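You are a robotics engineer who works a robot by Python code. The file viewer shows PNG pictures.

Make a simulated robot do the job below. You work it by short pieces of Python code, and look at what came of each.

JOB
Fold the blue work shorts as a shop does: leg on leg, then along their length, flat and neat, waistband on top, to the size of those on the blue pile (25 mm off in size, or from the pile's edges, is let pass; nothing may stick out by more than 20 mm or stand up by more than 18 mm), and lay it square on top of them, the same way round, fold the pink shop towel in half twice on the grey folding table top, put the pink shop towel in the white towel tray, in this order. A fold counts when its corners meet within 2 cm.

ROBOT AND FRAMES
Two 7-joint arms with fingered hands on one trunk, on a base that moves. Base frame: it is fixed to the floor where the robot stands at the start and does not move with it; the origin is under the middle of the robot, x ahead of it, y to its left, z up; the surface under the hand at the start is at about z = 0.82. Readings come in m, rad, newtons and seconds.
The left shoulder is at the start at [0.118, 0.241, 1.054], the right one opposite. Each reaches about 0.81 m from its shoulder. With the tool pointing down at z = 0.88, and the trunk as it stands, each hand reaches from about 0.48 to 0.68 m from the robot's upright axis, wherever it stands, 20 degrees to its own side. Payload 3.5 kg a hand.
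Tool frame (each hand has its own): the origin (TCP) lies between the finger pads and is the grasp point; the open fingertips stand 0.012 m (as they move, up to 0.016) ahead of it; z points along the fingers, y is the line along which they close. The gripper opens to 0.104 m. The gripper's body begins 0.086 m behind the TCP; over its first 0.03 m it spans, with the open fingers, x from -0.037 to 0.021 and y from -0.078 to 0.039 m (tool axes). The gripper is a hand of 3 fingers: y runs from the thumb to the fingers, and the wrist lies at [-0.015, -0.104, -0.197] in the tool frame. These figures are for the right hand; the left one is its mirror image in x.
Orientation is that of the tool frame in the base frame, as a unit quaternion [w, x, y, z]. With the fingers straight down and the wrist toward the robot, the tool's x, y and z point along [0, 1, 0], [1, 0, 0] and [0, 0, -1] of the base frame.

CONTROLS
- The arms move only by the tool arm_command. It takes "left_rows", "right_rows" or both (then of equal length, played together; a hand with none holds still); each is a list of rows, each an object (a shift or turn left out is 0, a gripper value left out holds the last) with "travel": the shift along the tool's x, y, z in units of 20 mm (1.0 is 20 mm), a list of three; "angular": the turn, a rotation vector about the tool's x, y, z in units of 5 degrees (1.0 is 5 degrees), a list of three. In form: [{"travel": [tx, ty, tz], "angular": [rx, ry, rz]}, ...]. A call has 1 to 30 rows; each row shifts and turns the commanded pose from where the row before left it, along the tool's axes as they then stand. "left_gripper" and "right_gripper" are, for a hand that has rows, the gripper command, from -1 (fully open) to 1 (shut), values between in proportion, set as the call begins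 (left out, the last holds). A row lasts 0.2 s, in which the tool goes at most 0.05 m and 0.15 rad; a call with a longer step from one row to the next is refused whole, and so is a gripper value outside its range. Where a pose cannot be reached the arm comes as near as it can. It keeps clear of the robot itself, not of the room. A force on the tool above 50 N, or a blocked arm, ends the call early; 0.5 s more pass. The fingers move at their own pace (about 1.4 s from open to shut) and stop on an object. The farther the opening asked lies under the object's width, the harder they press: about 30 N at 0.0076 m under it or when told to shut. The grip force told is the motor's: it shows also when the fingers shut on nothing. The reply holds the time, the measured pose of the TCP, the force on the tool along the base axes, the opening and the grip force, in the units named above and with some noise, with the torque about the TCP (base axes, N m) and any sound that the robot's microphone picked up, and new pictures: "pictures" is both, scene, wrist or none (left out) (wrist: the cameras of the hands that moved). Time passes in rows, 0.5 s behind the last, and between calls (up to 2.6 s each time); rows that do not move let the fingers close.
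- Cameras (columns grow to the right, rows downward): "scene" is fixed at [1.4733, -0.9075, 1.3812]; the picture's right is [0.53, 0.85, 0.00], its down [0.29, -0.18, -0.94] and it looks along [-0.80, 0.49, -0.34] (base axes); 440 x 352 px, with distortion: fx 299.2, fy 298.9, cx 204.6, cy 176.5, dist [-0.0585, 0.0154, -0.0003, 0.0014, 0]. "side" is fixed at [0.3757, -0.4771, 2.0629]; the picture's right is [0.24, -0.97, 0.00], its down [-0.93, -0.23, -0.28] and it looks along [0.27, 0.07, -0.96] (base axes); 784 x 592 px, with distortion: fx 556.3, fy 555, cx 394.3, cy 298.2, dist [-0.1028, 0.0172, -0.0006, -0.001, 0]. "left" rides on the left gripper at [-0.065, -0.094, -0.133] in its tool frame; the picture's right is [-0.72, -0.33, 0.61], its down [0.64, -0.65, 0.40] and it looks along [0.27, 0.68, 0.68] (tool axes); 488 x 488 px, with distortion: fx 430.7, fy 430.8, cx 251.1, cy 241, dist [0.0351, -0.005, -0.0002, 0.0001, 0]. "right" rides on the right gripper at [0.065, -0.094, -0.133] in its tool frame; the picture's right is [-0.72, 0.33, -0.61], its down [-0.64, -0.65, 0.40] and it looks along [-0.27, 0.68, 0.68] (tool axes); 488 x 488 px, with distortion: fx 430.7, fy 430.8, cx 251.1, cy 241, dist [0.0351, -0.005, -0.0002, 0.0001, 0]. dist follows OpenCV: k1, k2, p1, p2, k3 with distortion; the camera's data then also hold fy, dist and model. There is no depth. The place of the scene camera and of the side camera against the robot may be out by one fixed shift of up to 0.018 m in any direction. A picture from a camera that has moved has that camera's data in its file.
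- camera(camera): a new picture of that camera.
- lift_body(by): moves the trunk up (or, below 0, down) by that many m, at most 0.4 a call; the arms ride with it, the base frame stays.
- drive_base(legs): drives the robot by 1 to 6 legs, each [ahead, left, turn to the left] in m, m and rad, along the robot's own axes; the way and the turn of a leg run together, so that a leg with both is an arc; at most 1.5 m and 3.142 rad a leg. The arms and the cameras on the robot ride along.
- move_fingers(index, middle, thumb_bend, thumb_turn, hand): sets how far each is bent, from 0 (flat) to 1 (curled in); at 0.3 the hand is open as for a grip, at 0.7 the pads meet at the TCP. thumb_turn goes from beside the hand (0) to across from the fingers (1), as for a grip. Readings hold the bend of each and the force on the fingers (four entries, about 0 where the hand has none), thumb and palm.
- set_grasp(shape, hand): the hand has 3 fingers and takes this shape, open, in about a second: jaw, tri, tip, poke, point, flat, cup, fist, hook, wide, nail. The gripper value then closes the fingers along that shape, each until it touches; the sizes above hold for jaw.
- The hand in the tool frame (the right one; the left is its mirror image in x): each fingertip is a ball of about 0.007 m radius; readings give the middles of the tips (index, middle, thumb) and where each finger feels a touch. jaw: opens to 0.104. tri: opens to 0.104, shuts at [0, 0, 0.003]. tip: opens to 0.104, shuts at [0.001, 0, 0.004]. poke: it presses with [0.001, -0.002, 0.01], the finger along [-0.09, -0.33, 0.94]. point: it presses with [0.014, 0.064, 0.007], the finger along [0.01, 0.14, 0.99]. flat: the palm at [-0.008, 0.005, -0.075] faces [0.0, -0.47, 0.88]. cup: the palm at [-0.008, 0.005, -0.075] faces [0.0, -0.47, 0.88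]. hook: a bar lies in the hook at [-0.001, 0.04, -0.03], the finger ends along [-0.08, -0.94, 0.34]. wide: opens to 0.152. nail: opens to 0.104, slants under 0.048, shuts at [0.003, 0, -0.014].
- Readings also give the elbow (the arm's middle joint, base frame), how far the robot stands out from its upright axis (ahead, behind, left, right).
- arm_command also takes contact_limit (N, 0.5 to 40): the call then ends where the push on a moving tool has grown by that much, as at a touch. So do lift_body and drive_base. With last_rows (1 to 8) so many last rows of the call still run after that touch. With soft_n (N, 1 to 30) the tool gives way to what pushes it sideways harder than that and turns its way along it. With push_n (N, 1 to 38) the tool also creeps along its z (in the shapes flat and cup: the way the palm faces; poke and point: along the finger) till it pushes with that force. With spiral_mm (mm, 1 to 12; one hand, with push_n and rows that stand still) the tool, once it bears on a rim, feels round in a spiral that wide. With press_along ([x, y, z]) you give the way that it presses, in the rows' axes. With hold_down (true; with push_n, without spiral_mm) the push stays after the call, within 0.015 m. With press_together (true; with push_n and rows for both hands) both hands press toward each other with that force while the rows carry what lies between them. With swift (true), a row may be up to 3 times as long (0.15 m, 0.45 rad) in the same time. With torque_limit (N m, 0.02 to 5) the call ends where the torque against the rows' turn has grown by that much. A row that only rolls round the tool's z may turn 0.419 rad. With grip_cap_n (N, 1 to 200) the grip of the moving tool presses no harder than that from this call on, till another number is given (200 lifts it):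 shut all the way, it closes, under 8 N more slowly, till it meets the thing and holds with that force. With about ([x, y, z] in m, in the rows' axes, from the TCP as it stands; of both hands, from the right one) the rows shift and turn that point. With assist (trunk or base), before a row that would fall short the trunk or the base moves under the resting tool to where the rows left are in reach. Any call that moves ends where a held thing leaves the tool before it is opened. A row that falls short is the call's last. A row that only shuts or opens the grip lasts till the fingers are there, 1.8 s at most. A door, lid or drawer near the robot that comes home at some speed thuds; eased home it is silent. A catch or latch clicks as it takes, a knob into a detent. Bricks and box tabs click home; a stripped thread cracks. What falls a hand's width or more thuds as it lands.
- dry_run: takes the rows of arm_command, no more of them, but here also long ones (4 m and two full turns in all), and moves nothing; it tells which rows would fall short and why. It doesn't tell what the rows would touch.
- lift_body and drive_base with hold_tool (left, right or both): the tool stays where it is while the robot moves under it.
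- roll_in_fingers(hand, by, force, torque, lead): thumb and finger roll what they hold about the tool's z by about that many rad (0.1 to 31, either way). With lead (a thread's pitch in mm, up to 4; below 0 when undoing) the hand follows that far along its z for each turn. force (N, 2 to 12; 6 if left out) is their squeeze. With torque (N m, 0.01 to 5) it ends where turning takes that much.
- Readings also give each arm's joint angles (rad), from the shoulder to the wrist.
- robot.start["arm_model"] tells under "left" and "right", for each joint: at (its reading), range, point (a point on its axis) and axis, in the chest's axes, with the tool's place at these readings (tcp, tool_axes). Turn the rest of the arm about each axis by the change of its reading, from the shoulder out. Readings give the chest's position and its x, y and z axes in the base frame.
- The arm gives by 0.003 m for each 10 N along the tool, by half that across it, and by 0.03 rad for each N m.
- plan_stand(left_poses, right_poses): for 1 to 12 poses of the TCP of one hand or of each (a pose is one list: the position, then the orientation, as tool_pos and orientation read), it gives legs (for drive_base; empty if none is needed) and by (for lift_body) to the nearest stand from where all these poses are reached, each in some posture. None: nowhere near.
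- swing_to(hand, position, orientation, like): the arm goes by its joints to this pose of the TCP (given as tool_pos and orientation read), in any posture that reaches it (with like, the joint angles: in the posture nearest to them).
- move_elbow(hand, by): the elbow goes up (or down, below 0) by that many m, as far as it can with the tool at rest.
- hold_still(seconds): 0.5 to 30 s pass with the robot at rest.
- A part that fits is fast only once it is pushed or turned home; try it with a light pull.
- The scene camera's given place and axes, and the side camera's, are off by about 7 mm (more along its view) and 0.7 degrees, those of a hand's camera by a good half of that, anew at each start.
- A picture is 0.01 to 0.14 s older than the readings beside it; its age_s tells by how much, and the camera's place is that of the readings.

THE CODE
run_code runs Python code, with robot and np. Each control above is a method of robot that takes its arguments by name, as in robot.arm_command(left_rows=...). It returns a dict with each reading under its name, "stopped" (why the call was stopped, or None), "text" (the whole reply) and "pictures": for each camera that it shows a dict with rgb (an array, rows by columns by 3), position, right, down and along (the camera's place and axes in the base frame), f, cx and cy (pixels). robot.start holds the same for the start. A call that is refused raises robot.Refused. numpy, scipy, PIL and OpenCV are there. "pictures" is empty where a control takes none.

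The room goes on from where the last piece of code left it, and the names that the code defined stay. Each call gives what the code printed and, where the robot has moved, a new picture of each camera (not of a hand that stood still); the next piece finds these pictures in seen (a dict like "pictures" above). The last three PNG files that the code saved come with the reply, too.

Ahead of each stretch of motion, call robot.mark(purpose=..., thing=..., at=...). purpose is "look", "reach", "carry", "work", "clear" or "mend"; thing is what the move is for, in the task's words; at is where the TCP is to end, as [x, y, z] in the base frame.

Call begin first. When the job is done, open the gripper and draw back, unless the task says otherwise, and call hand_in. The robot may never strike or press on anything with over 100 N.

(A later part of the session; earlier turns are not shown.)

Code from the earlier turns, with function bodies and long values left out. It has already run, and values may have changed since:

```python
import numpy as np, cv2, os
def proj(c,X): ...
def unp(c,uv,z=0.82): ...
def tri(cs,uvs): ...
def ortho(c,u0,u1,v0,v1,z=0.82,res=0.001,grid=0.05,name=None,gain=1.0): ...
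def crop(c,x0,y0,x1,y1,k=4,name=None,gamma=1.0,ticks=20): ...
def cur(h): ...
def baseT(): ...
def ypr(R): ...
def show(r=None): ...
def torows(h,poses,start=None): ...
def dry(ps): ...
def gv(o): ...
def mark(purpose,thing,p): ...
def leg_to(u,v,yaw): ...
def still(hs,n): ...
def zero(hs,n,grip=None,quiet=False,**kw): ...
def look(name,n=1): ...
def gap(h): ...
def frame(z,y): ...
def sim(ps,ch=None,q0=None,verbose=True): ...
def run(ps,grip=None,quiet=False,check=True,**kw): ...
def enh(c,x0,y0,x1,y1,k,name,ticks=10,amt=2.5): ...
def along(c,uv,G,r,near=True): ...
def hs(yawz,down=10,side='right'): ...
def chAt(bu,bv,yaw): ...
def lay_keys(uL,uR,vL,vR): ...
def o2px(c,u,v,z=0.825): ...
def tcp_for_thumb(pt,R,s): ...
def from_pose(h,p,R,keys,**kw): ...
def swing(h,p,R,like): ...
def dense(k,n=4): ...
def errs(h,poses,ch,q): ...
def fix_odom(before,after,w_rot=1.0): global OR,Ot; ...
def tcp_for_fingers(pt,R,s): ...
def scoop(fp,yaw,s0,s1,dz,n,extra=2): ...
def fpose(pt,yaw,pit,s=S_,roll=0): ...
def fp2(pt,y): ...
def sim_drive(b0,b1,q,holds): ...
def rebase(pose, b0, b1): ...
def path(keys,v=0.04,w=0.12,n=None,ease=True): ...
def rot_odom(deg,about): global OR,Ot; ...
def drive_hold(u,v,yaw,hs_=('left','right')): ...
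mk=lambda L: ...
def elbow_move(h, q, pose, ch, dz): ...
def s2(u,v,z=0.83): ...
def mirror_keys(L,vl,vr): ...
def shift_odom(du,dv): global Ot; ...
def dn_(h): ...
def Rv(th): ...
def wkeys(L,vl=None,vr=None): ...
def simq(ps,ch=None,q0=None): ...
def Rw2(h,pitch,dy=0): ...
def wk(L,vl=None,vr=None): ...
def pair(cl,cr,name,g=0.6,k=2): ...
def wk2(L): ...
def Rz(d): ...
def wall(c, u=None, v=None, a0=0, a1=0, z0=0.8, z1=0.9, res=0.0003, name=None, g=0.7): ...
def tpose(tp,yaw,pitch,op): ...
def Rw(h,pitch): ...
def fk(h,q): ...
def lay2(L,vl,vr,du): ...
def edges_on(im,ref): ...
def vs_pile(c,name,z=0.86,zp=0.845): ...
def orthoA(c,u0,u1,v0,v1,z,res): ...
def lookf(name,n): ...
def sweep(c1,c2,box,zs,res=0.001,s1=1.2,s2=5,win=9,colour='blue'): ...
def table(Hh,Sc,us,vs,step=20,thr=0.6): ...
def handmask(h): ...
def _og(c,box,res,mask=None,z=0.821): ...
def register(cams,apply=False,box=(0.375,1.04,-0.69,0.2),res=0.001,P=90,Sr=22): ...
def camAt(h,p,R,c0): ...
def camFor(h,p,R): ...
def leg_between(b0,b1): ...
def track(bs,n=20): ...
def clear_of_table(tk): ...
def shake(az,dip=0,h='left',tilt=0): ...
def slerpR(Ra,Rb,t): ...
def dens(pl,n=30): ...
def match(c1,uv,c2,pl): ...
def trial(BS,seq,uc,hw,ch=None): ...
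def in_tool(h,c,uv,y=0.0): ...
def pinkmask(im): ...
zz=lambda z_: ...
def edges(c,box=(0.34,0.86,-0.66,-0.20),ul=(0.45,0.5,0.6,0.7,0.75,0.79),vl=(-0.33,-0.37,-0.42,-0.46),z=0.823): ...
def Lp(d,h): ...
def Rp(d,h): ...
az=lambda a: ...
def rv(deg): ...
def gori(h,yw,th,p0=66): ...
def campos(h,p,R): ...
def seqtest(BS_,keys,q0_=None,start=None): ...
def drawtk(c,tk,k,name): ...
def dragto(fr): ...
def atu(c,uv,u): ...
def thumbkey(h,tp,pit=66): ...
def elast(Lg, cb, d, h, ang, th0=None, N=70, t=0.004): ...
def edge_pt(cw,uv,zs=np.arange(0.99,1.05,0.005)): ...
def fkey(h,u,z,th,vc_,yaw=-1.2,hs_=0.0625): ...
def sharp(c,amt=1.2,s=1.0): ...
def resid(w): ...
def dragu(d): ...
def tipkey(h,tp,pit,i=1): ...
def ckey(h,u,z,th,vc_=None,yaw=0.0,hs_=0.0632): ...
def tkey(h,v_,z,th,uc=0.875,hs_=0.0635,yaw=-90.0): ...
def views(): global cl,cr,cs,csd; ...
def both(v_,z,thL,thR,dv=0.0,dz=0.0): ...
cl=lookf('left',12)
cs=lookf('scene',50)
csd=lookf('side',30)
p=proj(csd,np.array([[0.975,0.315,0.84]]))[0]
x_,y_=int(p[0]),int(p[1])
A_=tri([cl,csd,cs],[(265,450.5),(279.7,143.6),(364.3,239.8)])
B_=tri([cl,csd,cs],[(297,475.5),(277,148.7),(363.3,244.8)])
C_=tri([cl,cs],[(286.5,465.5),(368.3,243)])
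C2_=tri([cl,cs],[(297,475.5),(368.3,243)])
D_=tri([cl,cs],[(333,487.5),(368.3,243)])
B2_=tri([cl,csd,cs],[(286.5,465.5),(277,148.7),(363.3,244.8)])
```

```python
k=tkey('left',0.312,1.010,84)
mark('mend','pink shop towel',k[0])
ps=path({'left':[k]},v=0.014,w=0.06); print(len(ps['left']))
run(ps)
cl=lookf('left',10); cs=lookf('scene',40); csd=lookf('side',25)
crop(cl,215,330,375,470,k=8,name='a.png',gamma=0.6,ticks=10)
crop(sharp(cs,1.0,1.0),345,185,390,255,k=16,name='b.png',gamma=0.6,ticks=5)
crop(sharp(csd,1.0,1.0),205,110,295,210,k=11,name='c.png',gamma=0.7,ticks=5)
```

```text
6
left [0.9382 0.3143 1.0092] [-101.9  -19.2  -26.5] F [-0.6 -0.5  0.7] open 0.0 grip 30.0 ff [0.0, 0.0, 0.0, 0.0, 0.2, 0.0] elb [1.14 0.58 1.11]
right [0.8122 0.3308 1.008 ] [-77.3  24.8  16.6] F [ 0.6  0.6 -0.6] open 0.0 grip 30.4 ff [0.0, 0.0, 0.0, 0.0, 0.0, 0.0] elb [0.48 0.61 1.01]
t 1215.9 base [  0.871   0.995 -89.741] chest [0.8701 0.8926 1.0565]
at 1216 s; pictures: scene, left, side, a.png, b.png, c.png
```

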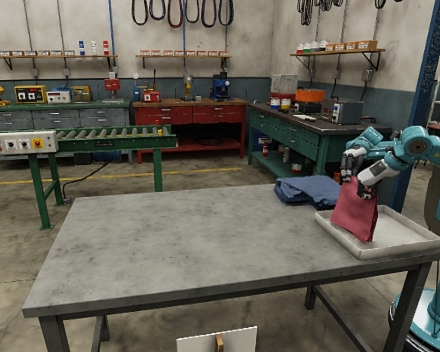

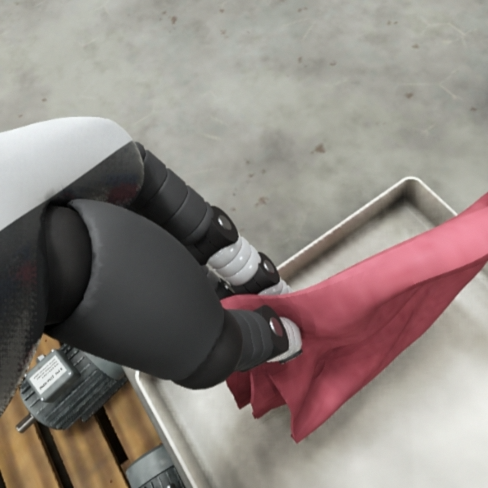

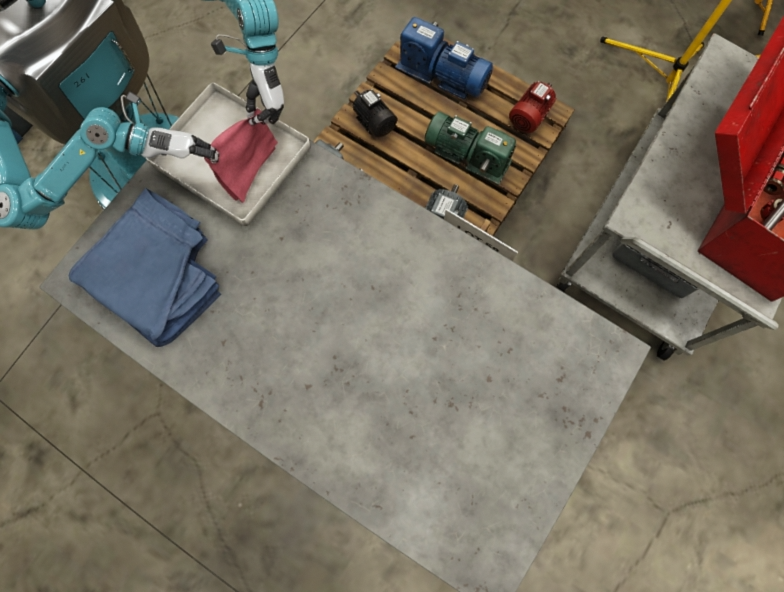

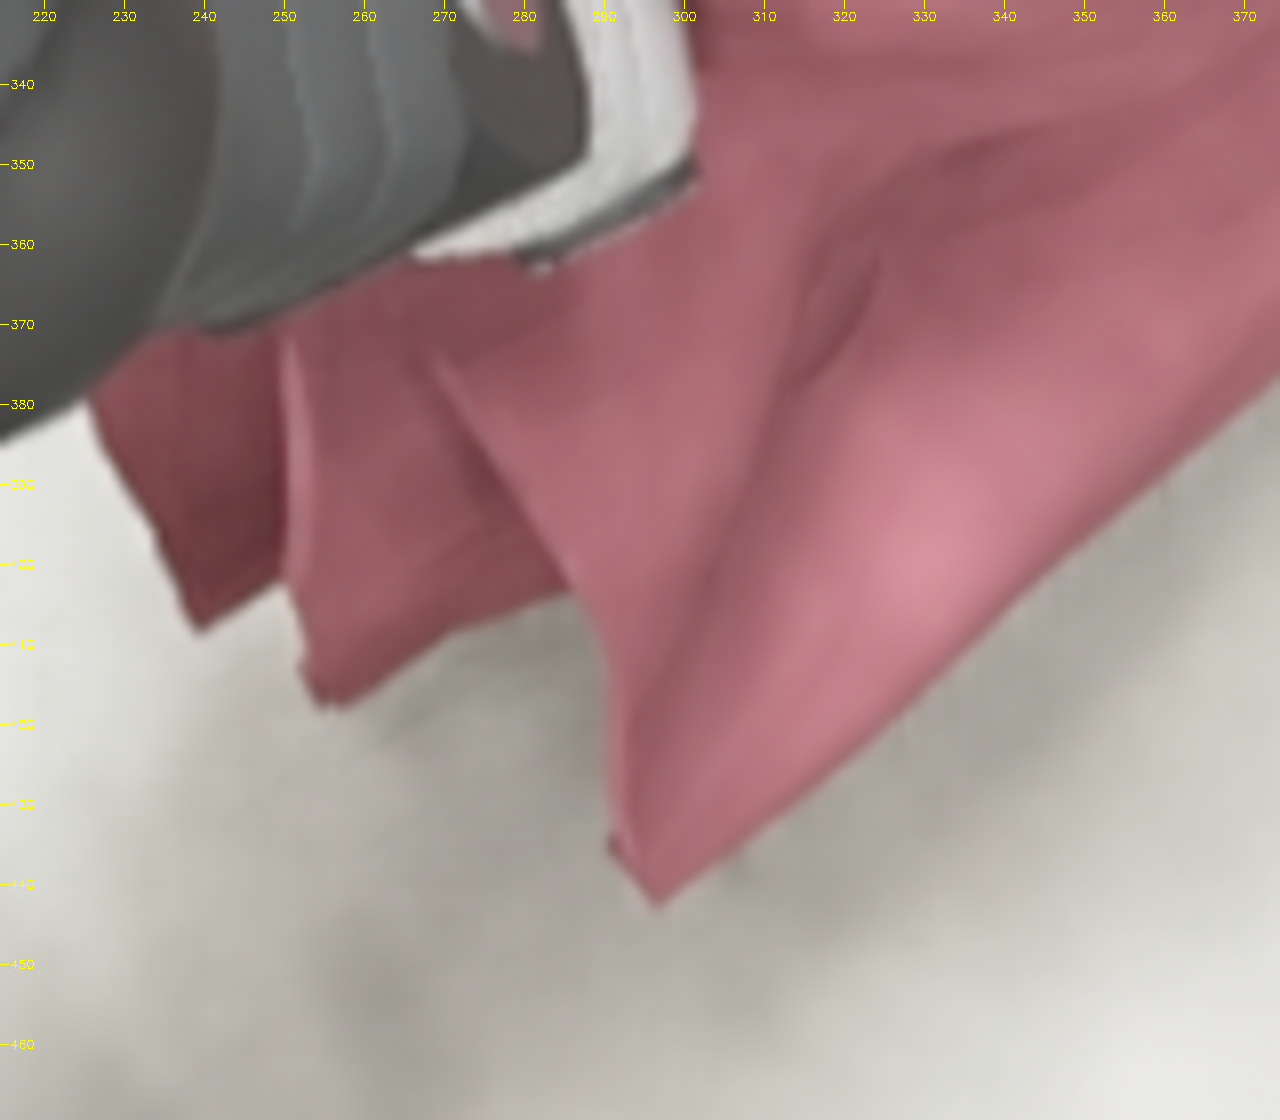

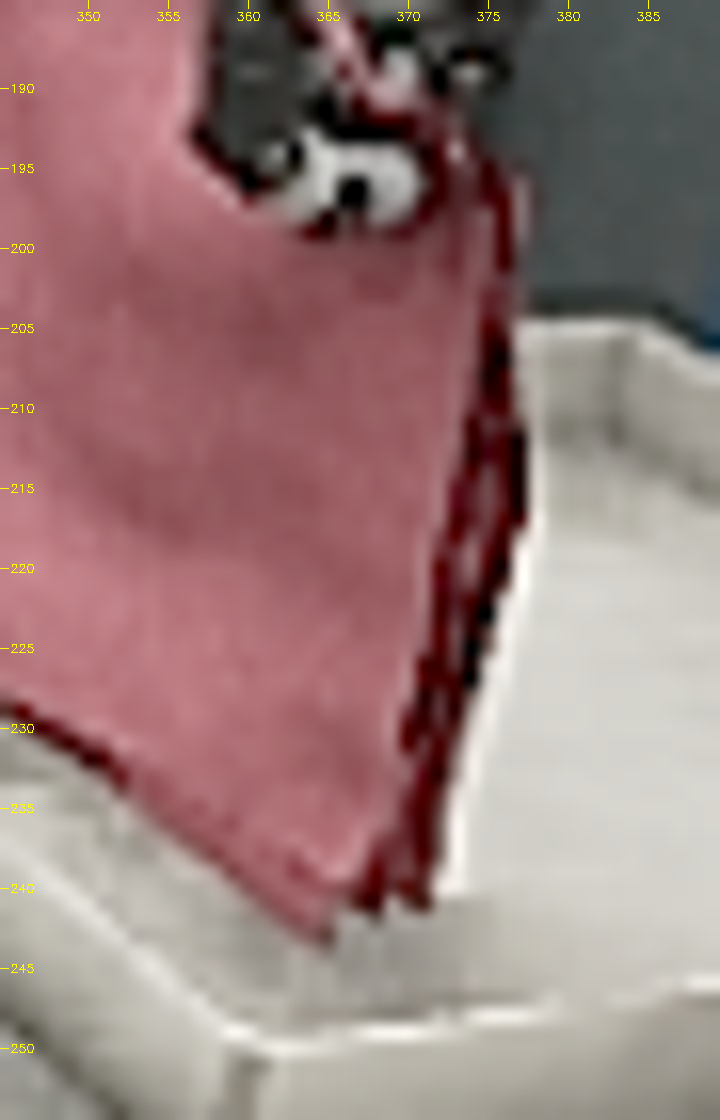

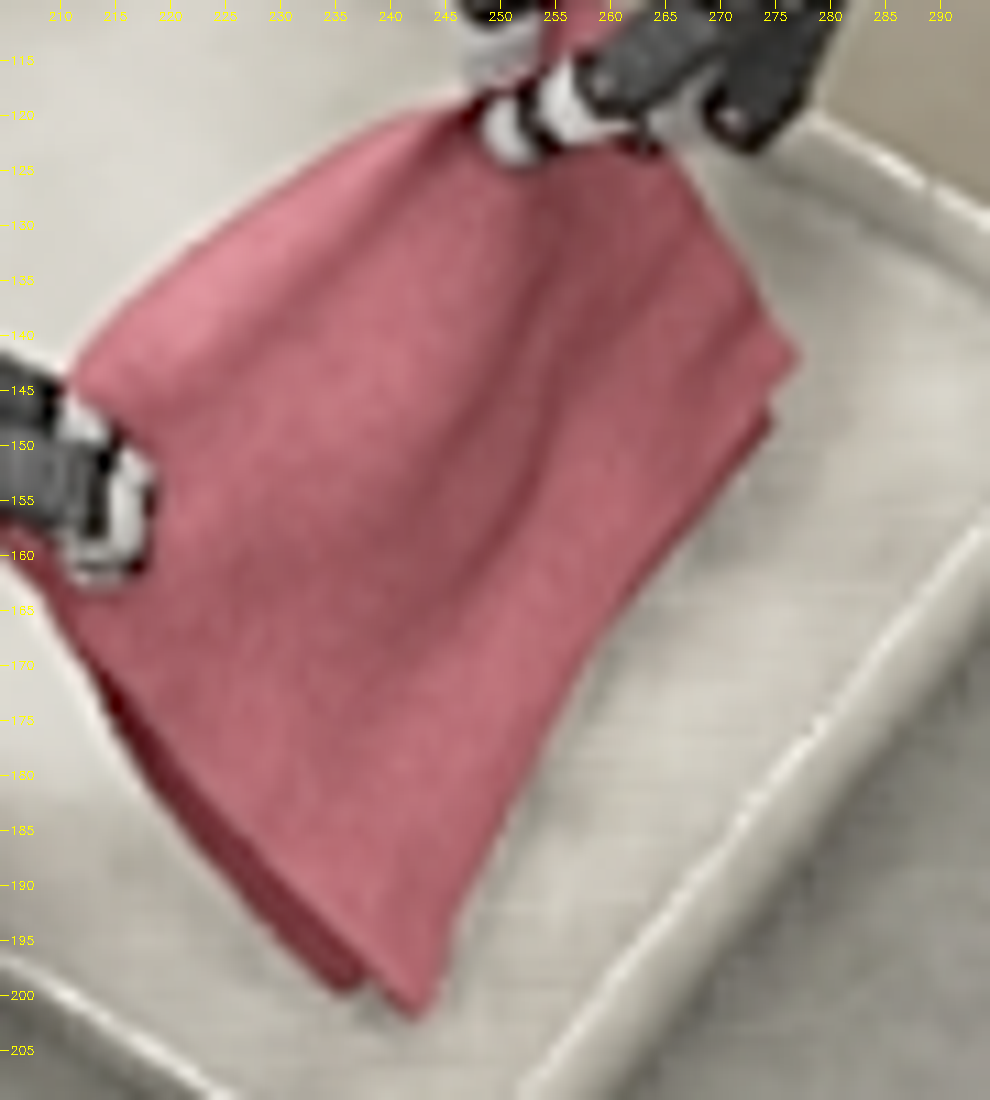

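```python
cr=lookf('right',8)
print('A',tri([cl,csd,cs],[(239.3,409),(277.7,142),(366,240.2)]))
print('B',tri([cl,csd,cs],[(254.5,418.5),(275.2,147.8),(365,244)]))
print('C',tri([cl,cs],[(258,418.5),(368,242)]))
print('D',tri([cl,cs],[(296.7,443.5),(371.3,241.7)]))
for nm,uv in (('A',(239.3,409)),('B',(254.5,418.5)),('C',(258,418.5)),('D',(296.7,443.5))):
    print(nm,[unp(cl,np.array([uv],float),z_)[0].round(4).tolist() for z_ in (0.83,0.84,0.85)])
print('Rtop',tri([csd,cs],[(242.5,202.7),(329.3,220.5)]))
pair(cl,cr,'a.png',g=0.6)
```

```text
A (array([0.9807, 0.3165, 0.8534]), [0.0019, 0.0007, 0.0016])
B (array([0.974 , 0.3244, 0.832 ]), [0.005, 0.0023, 0.0033])
C (array([0.9749, 0.3296, 0.8421]), [0.0001, 0.0001])
D (array([0.9615, 0.3573, 0.831 ]), [0.0011, 0.0011])
A [[0.9837, 0.3154, 0.83], [0.9828, 0.3166, 0.84], [0.9819, 0.3177, 0.85]]
B [[0.978, 0.3273, 0.83], [0.9773, 0.3281, 0.84], [0.9765, 0.3289, 0.85]]
C [[0.9759, 0.3288, 0.83], [0.9752, 0.3296, 0.84], [0.9745, 0.3303, 0.85]]
D [[0.9623, 0.3581, 0.83], [0.962, 0.358, 0.84], [0.9617, 0.3579, 0.85]]
Rtop (array([0.8053, 0.2939, 0.8364]), [0.0002, 0.0002])
at 1216 s; pictures: a.png
```

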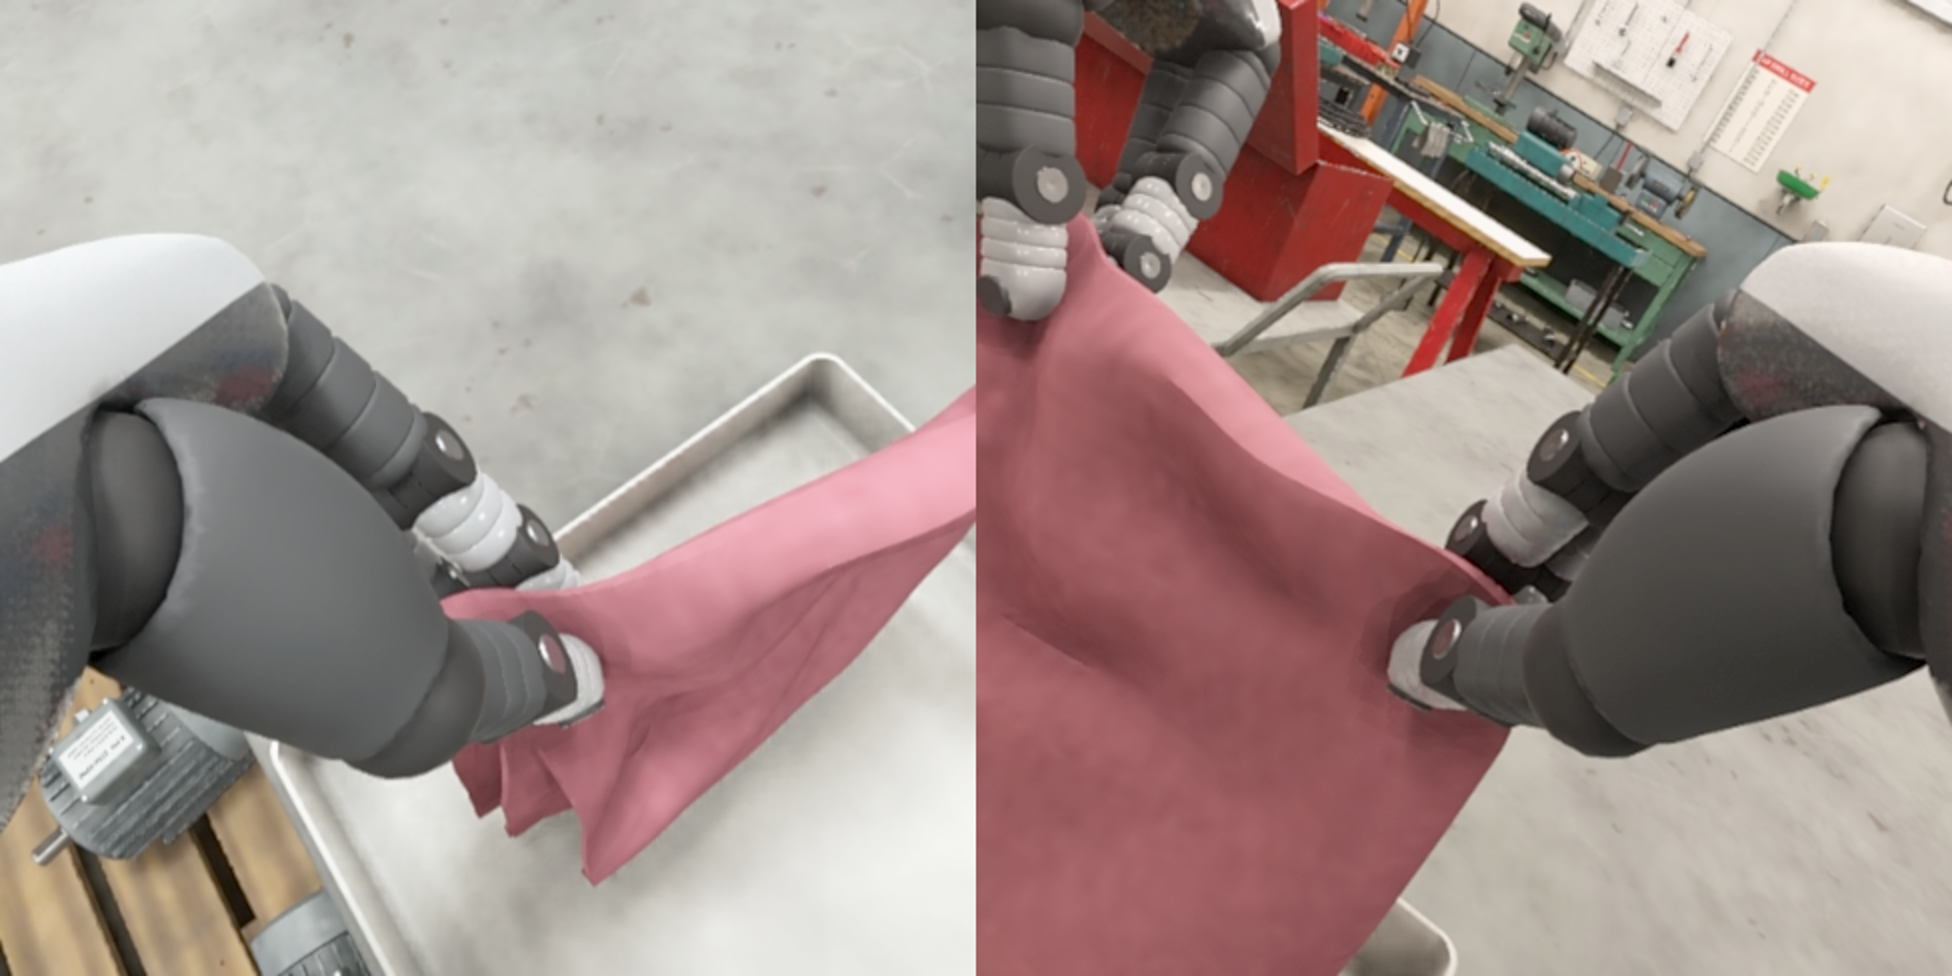

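```python
KD=[both(0.299,1.008,72,39,0.017,-0.002),both(0.306,0.997,71,40,0.016,-0.002),both(0.340,0.991,70,41,0.012,-0.001)]
ps=path({h:[k[h] for k in KD] for h in ('left','right')},v=0.006,w=0.06); print(len(ps['left']))
mark('carry','pink shop towel',both(0.465,0.86,36,34)['left'][0])
run(ps)
def tipviews():
    global cl,cr,cs,csd
    cl=lookf('left',8); cs=lookf('scene',40); csd=lookf('side',25)
    crop(cl,205,340,375,488,k=8,name='a.png',gamma=0.6,ticks=10)
    crop(sharp(cs,1.0,1.0),320,190,400,255,k=16,name='b.png',gamma=0.6,ticks=5)
    ortho(sharp(csd,1.0,1.0),0.77,1.02,0.26,0.42,z=0.83,res=0.00025,grid=0.01,name='c.png')
tipviews()
```

```text
13
left [0.9404 0.3375 0.9917] [-101.6   -5.8  -23.7] F [-0.4  0.7  0.4] open 0.0 grip 30.0 ff [0.1, 0.0, 0.0, 0.1, 0.1, 0.0] elb [1.23 0.6  1.08]
right [0.8128 0.353  0.9895] [-77.9  22.8  17.9] F [ 1.  -0.1 -0.2] open 0.0 grip 30.7 ff [0.0, 0.0, 0.0, 0.0, 0.0, 0.0] elb [0.47 0.62 1.  ]
t 1219.3 base [  0.871   0.995 -89.741] chest [0.87   0.8928 1.0568]
at 1220 s; pictures: scene, right, left, side, a.png, b.png, c.png
```

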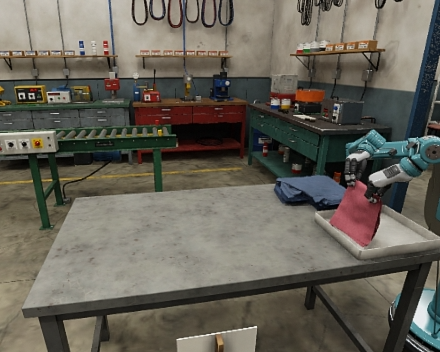

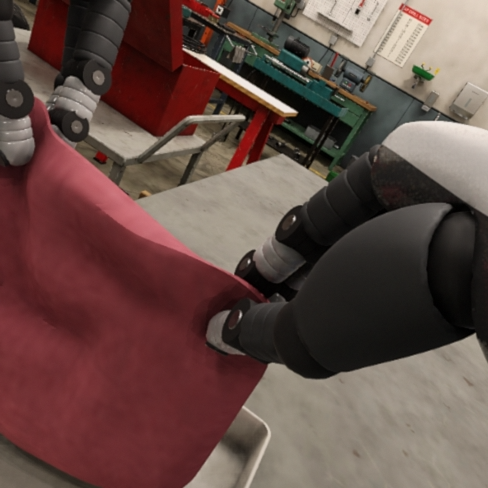

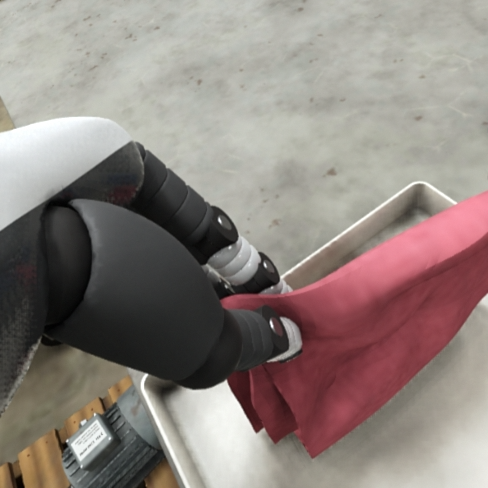

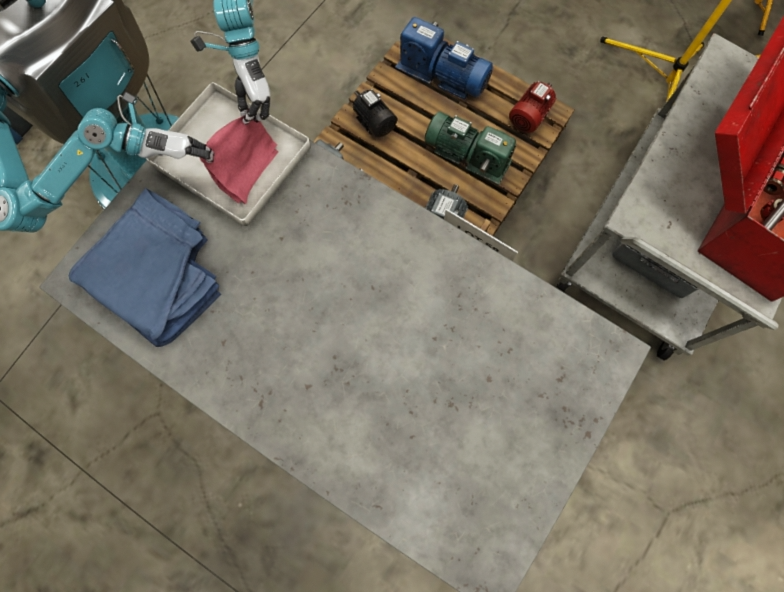

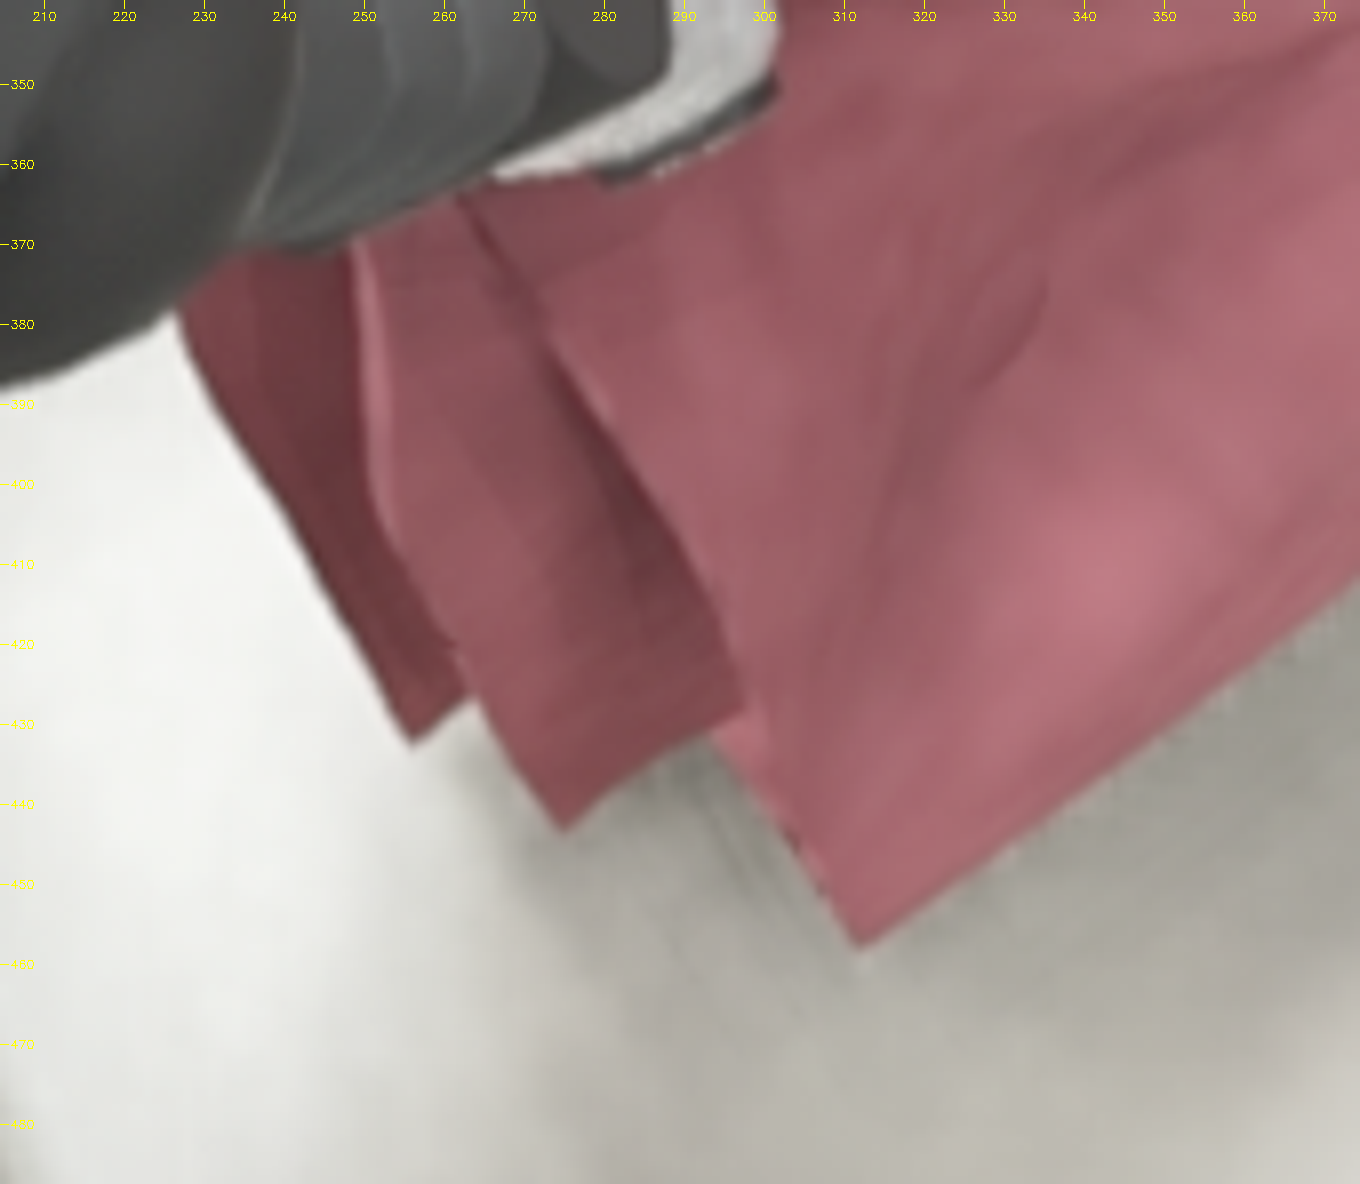

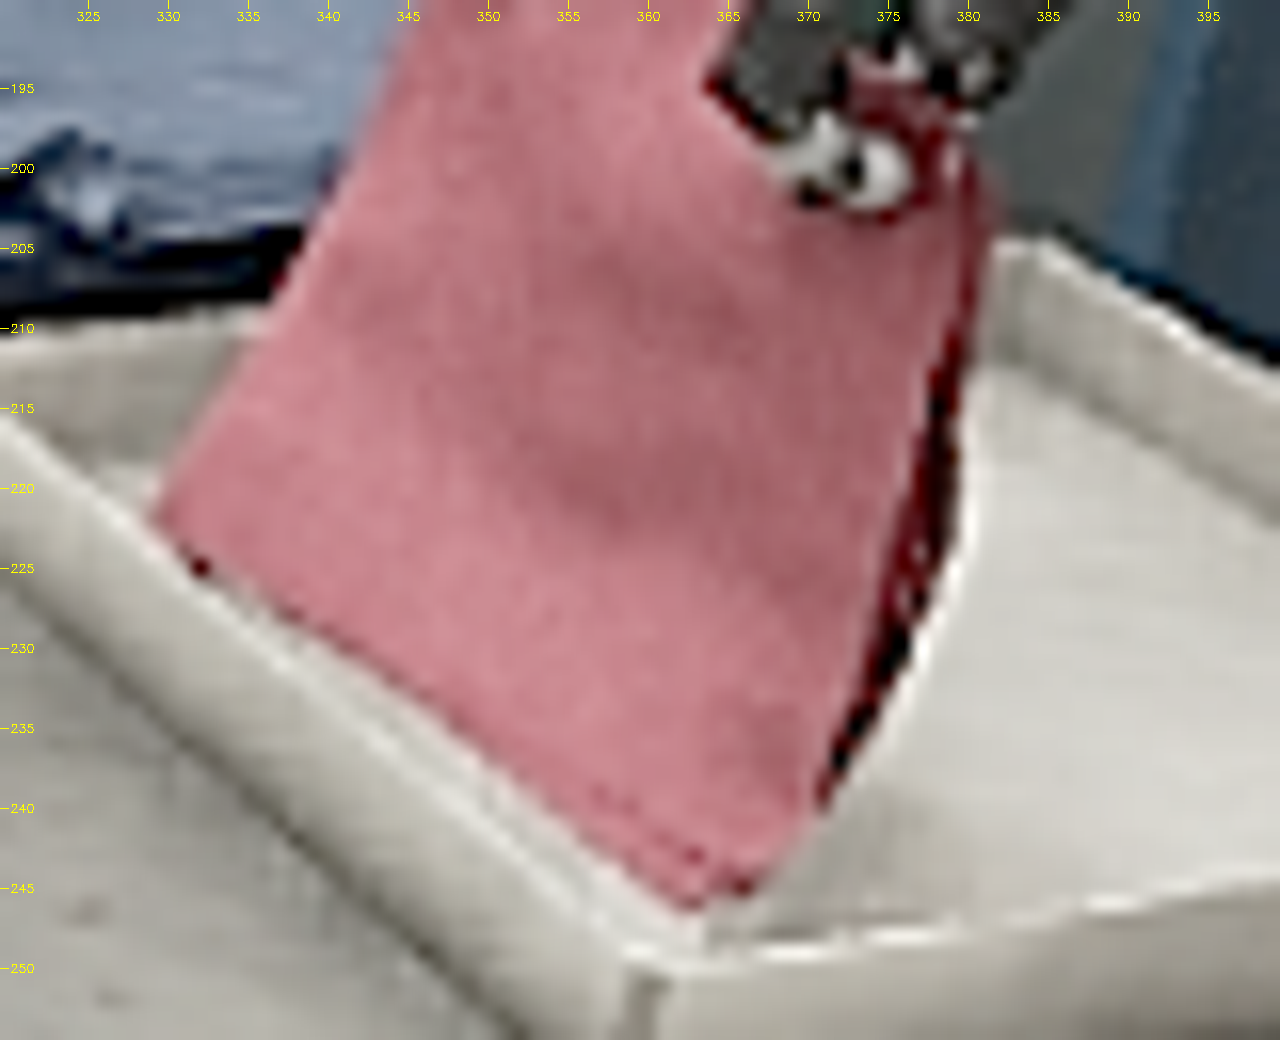

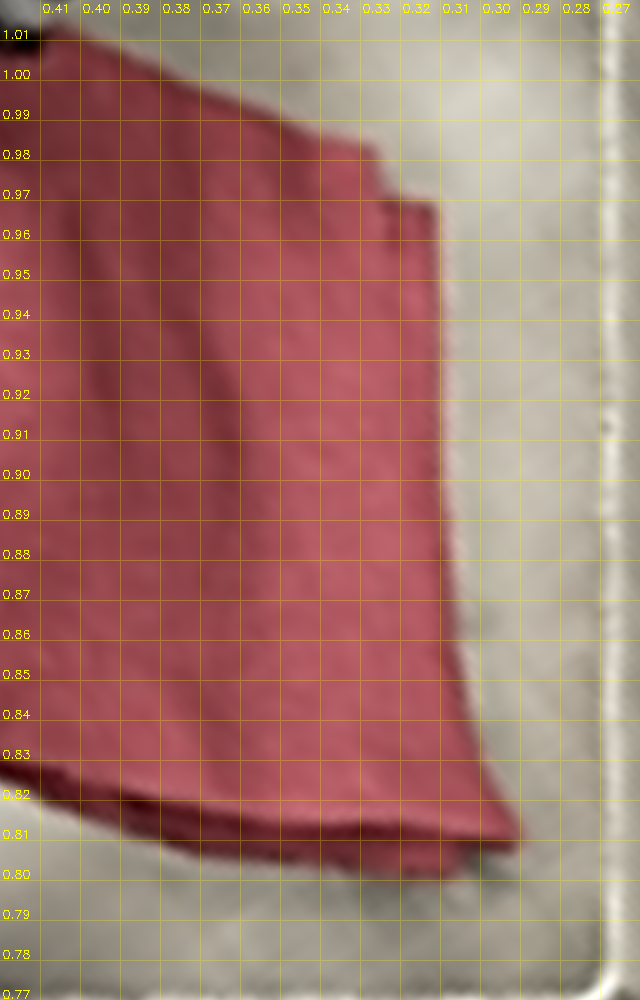

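```python
for nm,uv in (('A',(256,433)),('C',(275,444)),('Dbend',(312,458.5)),('Dvis',(292.5,431))):
    print(nm,[unp(cl,np.array([uv],float),z_)[0].round(4).tolist() for z_ in (0.826,0.832,0.84,0.85)])
A0=proj(csd,np.array([[0.984,0.3255,0.83]]))[0]
print('A',tri([cl,csd],[(256,433),A0]))
print('B proj in left',proj(cl,np.array([[0.970,0.311,0.827]])))
print('scene proj',proj(cs,np.array([[0.970,0.311,0.827],[0.98,0.32,0.838],[0.973,0.333,0.83],[0.958,0.352,0.835]])))
```

```text
A [[0.9822, 0.3223, 0.826], [0.9817, 0.3241, 0.832], [0.981, 0.3265, 0.84], [0.9801, 0.3295, 0.85]]
C [[0.9752, 0.3358, 0.826], [0.9748, 0.3374, 0.832], [0.9742, 0.3394, 0.84], [0.9735, 0.342, 0.85]]
Dbend [[0.9598, 0.3572, 0.826], [0.9597, 0.3583, 0.832], [0.9596, 0.3598, 0.84], [0.9594, 0.3617, 0.85]]
Dvis [[0.9605, 0.3362, 0.826], [0.9604, 0.3378, 0.832], [0.9602, 0.3398, 0.84], [0.96, 0.3424, 0.85]]
A (array([0.9823, 0.3241, 0.8329]), [0.0007, 0.0007])
B proj in left [[261.1565 408.0913]]
scene proj [[361.3012 245.7315]
 [366.2988 244.2185]
 [367.7528 244.6892]
 [369.8508 240.3888]]
at 1220 s; pictures: none, as the robot has not moved
```

```python
k=both(0.362,0.986,70,42,0.010,-0.001)
ps=path({h:[k[h]] for h in ('left','right')},v=0.006,w=0.06); print(len(ps['left']))
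run(ps)
tipviews()
```

```text
6
left [0.9381 0.3621 0.987 ] [-101.4   -5.9  -23.2] F [-0.6  1.  -0.1] open 0.0 grip 30.1 ff [0.0, 0.1, 0.0, 0.1, 0.0, 0.0] elb [1.24 0.6  1.07]
right [0.8106 0.3709 0.9852] [-77.   21.6  17.4] F [ 0.7 -0.2  0.2] open 0.0 grip 29.8 ff [0.0, 0.1, 0.0, 0.1, 0.1, 0.0] elb [0.47 0.62 1.  ]
t 1221.2 base [  0.871   0.995 -89.741] chest [0.8701 0.8927 1.0568]
at 1221 s; pictures: scene, right, left, side, a.png, b.png, c.png
```

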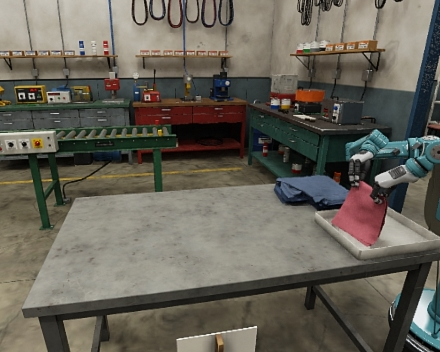

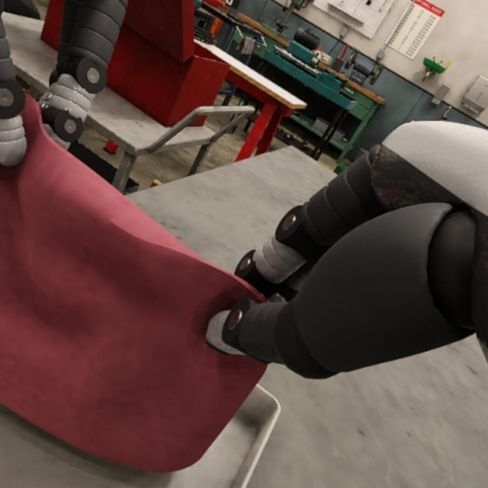

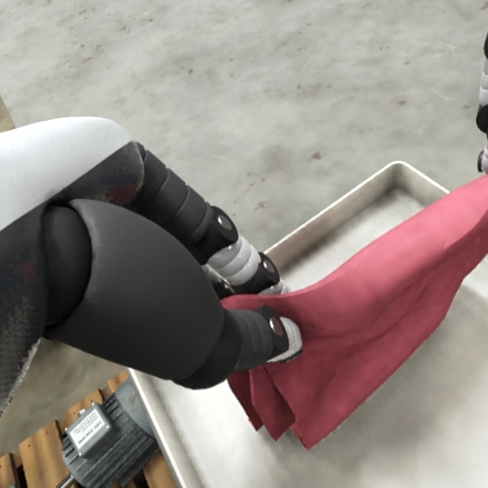

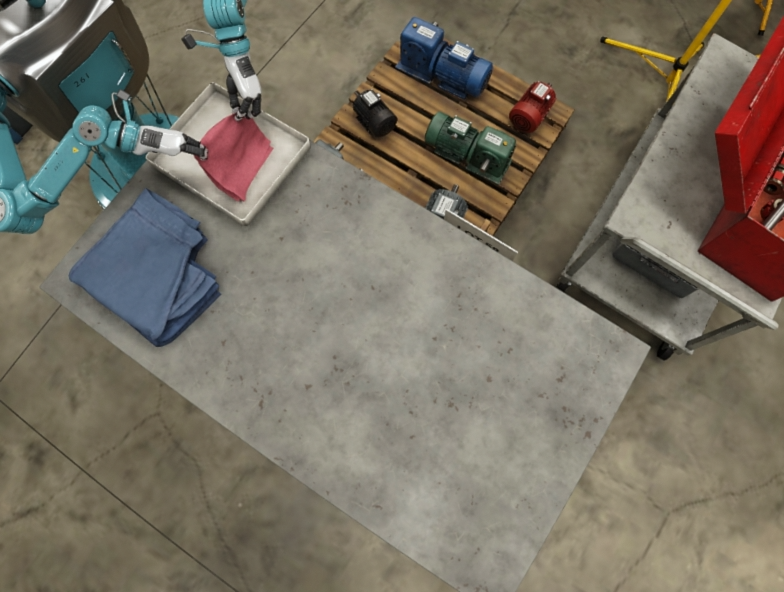

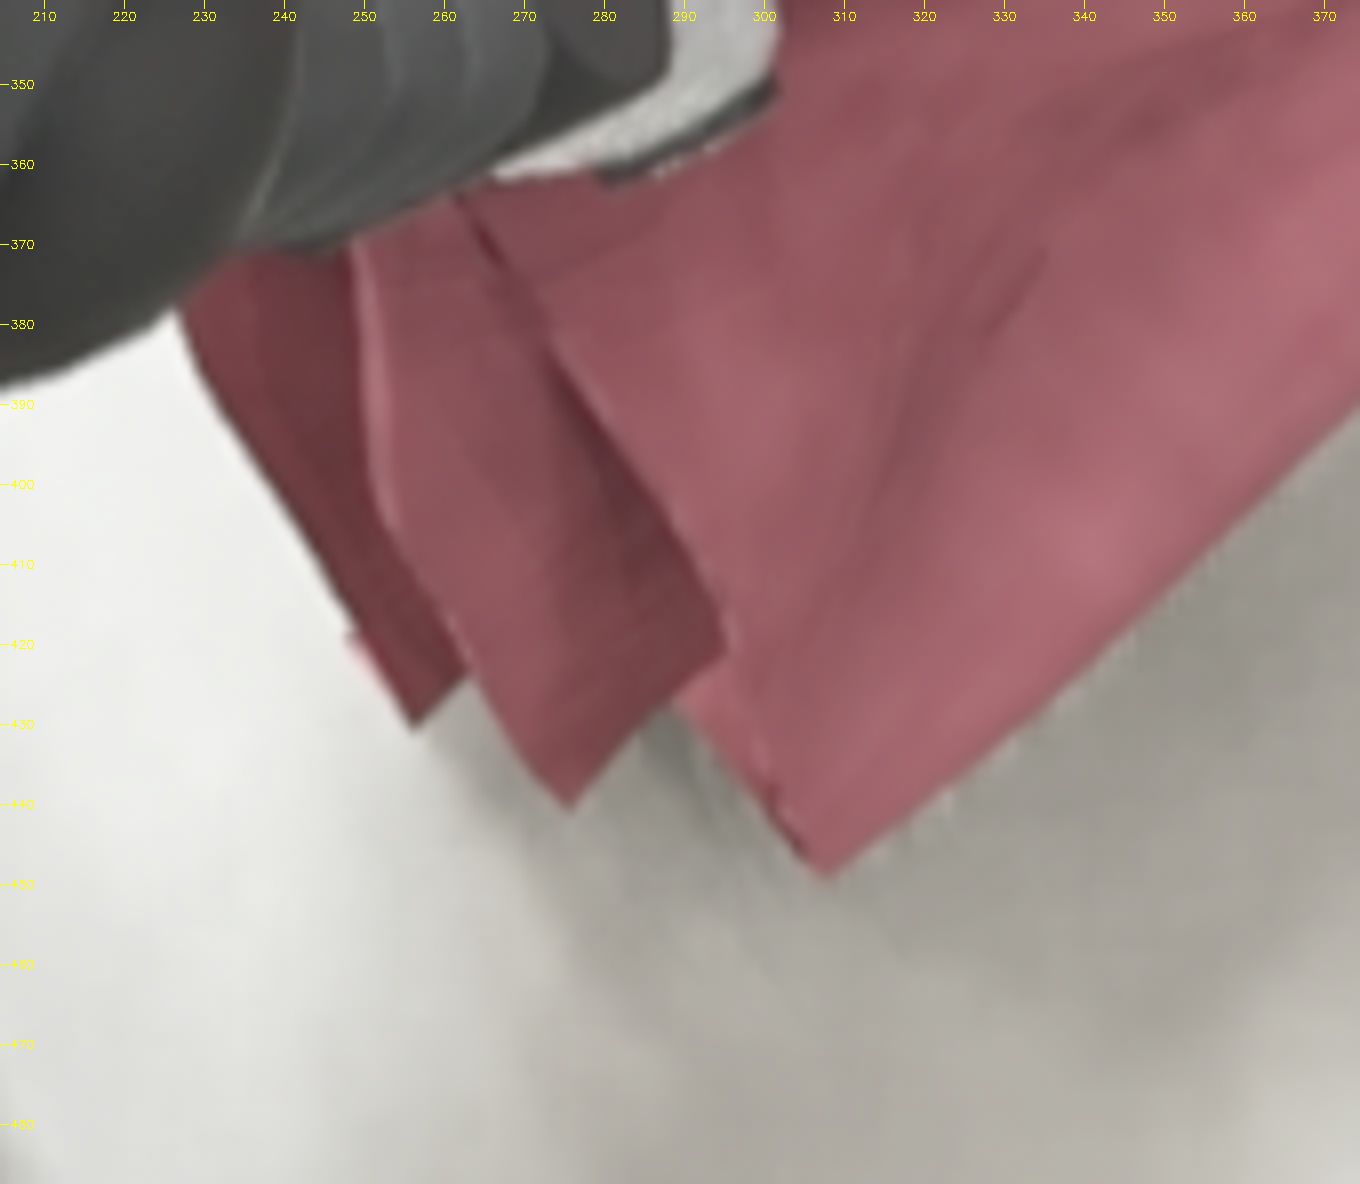

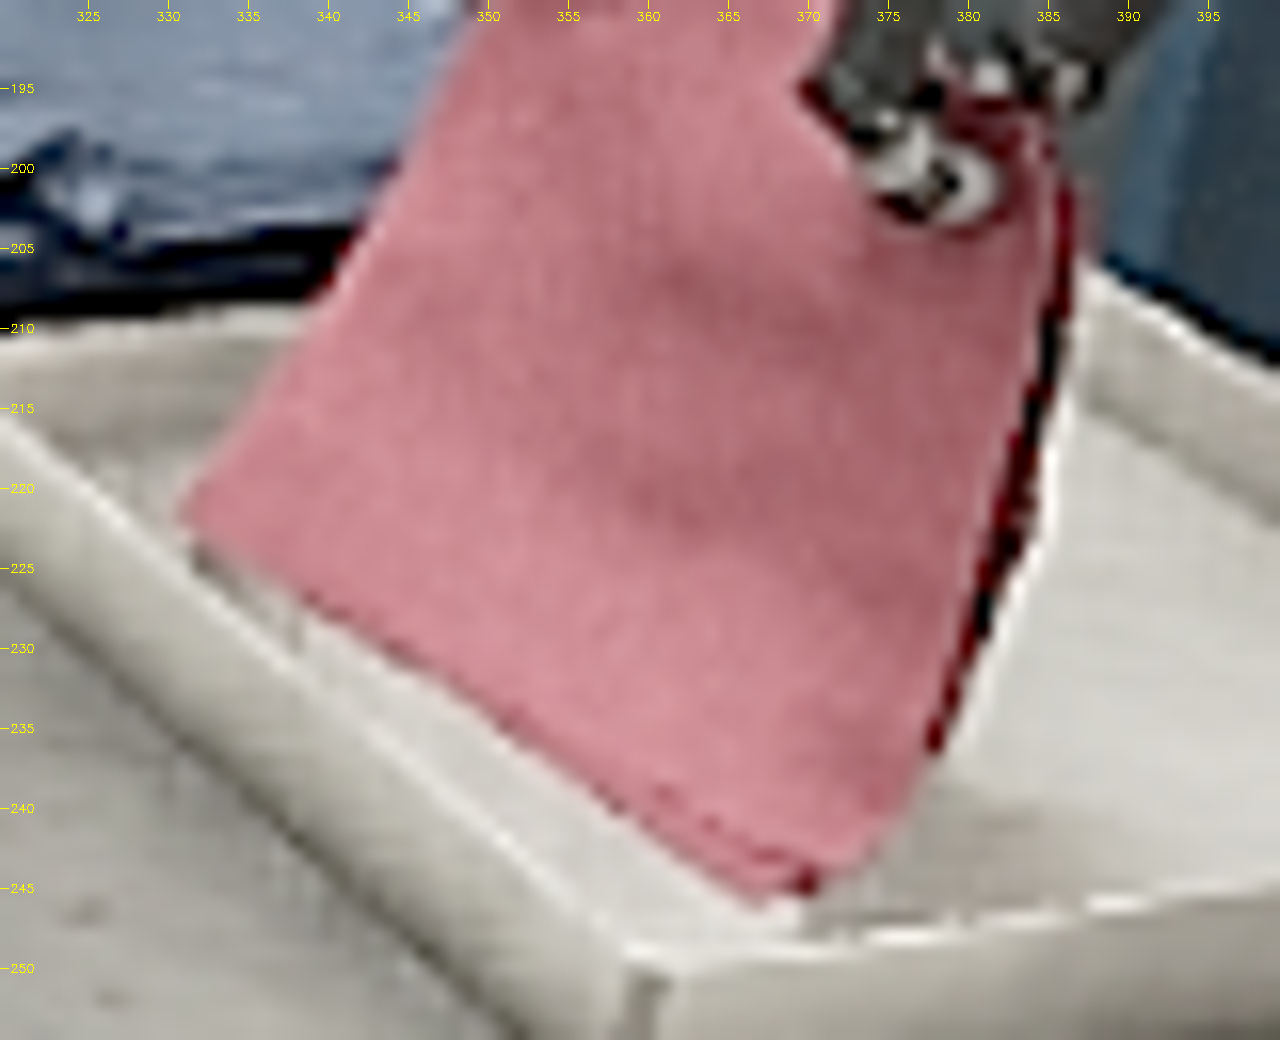

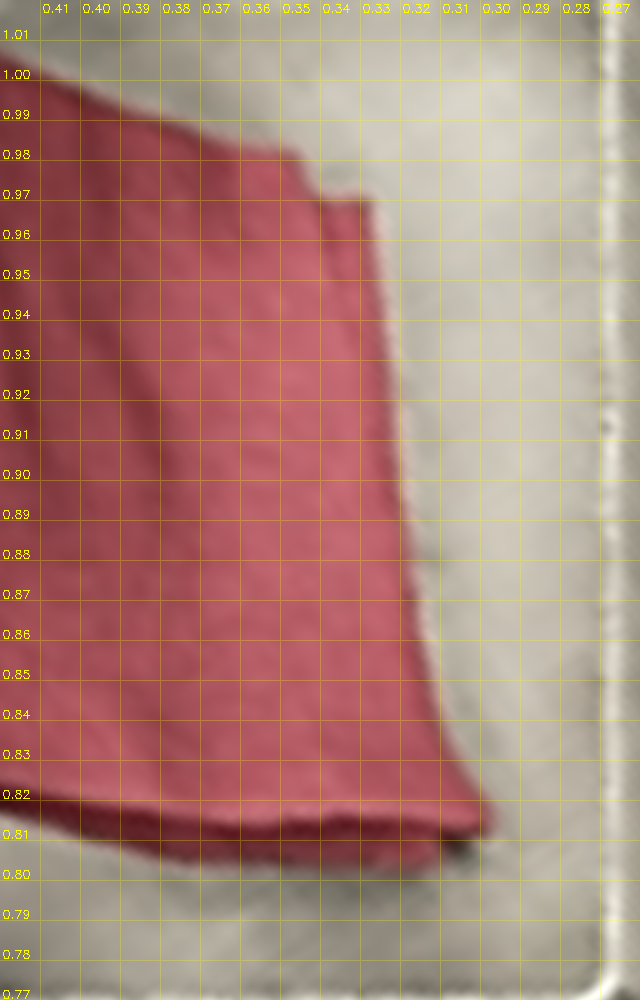

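```python
for nm,uv in (('Akink',(256.3,430.8)),('Atip',(247.5,419)),('Ckink',(275.5,441)),('Dkink',(307.7,449.8)),('Dvis',(288,427))):
    print(nm,[unp(cl,np.array([uv],float),z_)[0].round(4).tolist() for z_ in (0.826,0.832,0.84,0.85)])
A0=proj(csd,np.array([[0.9825,0.345,0.83]]))[0]
print('A',tri([cl,csd],[(247.5,419),A0]))
print('B proj in left',proj(cl,np.array([[0.970,0.327,0.827]])))
print('Akink',tri([cl,cs],[(256.3,430.8),(373.5,244)]))
pinch=cur('left')[0]
for nm,P_ in (('B',[0.970,0.327,0.827]),('A',[0.982,0.344,0.83])): print(nm,np.linalg.norm((np.array(P_)-pinch)[1:]))
cr=lookf('right',8)
crop(sharp(cl,0.8,1.0),235,400,325,460,k=16,name='a.png',gamma=0.5,ticks=10)
crop(cr,0,330,300,488,k=5,name='b.png',gamma=0.6)
wall(sharp(cs,1.0,1.0),u=0.975,a0=0.30,a1=0.42,z0=0.81,z1=0.93,res=0.00015,name='c.png',g=0.6)
```

```text
Akink [[0.9805, 0.3477, 0.826], [0.9799, 0.3495, 0.832], [0.9791, 0.352, 0.84], [0.9782, 0.3551, 0.85]]
Atip [[0.9815, 0.3376, 0.826], [0.9809, 0.3396, 0.832], [0.9801, 0.3423, 0.84], [0.9791, 0.3457, 0.85]]
Ckink [[0.9731, 0.3607, 0.826], [0.9726, 0.3623, 0.832], [0.9721, 0.3644, 0.84], [0.9713, 0.3671, 0.85]]
Dkink [[0.9585, 0.3774, 0.826], [0.9583, 0.3787, 0.832], [0.9581, 0.3804, 0.84], [0.9579, 0.3825, 0.85]]
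Dvis [[0.961, 0.3586, 0.826], [0.9608, 0.3602, 0.832], [0.9606, 0.3624, 0.84], [0.9602, 0.3651, 0.85]]
A (array([0.9802, 0.3413, 0.8367]), [0.0002, 0.0002])
B proj in left [[252.5099 396.0089]]
Akink (array([0.9793, 0.3499, 0.8342]), [0.0005, 0.0005])
B 0.16380081997534188
A 0.15803777740435548
at 1221 s; pictures: a.png, b.png, c.png
```

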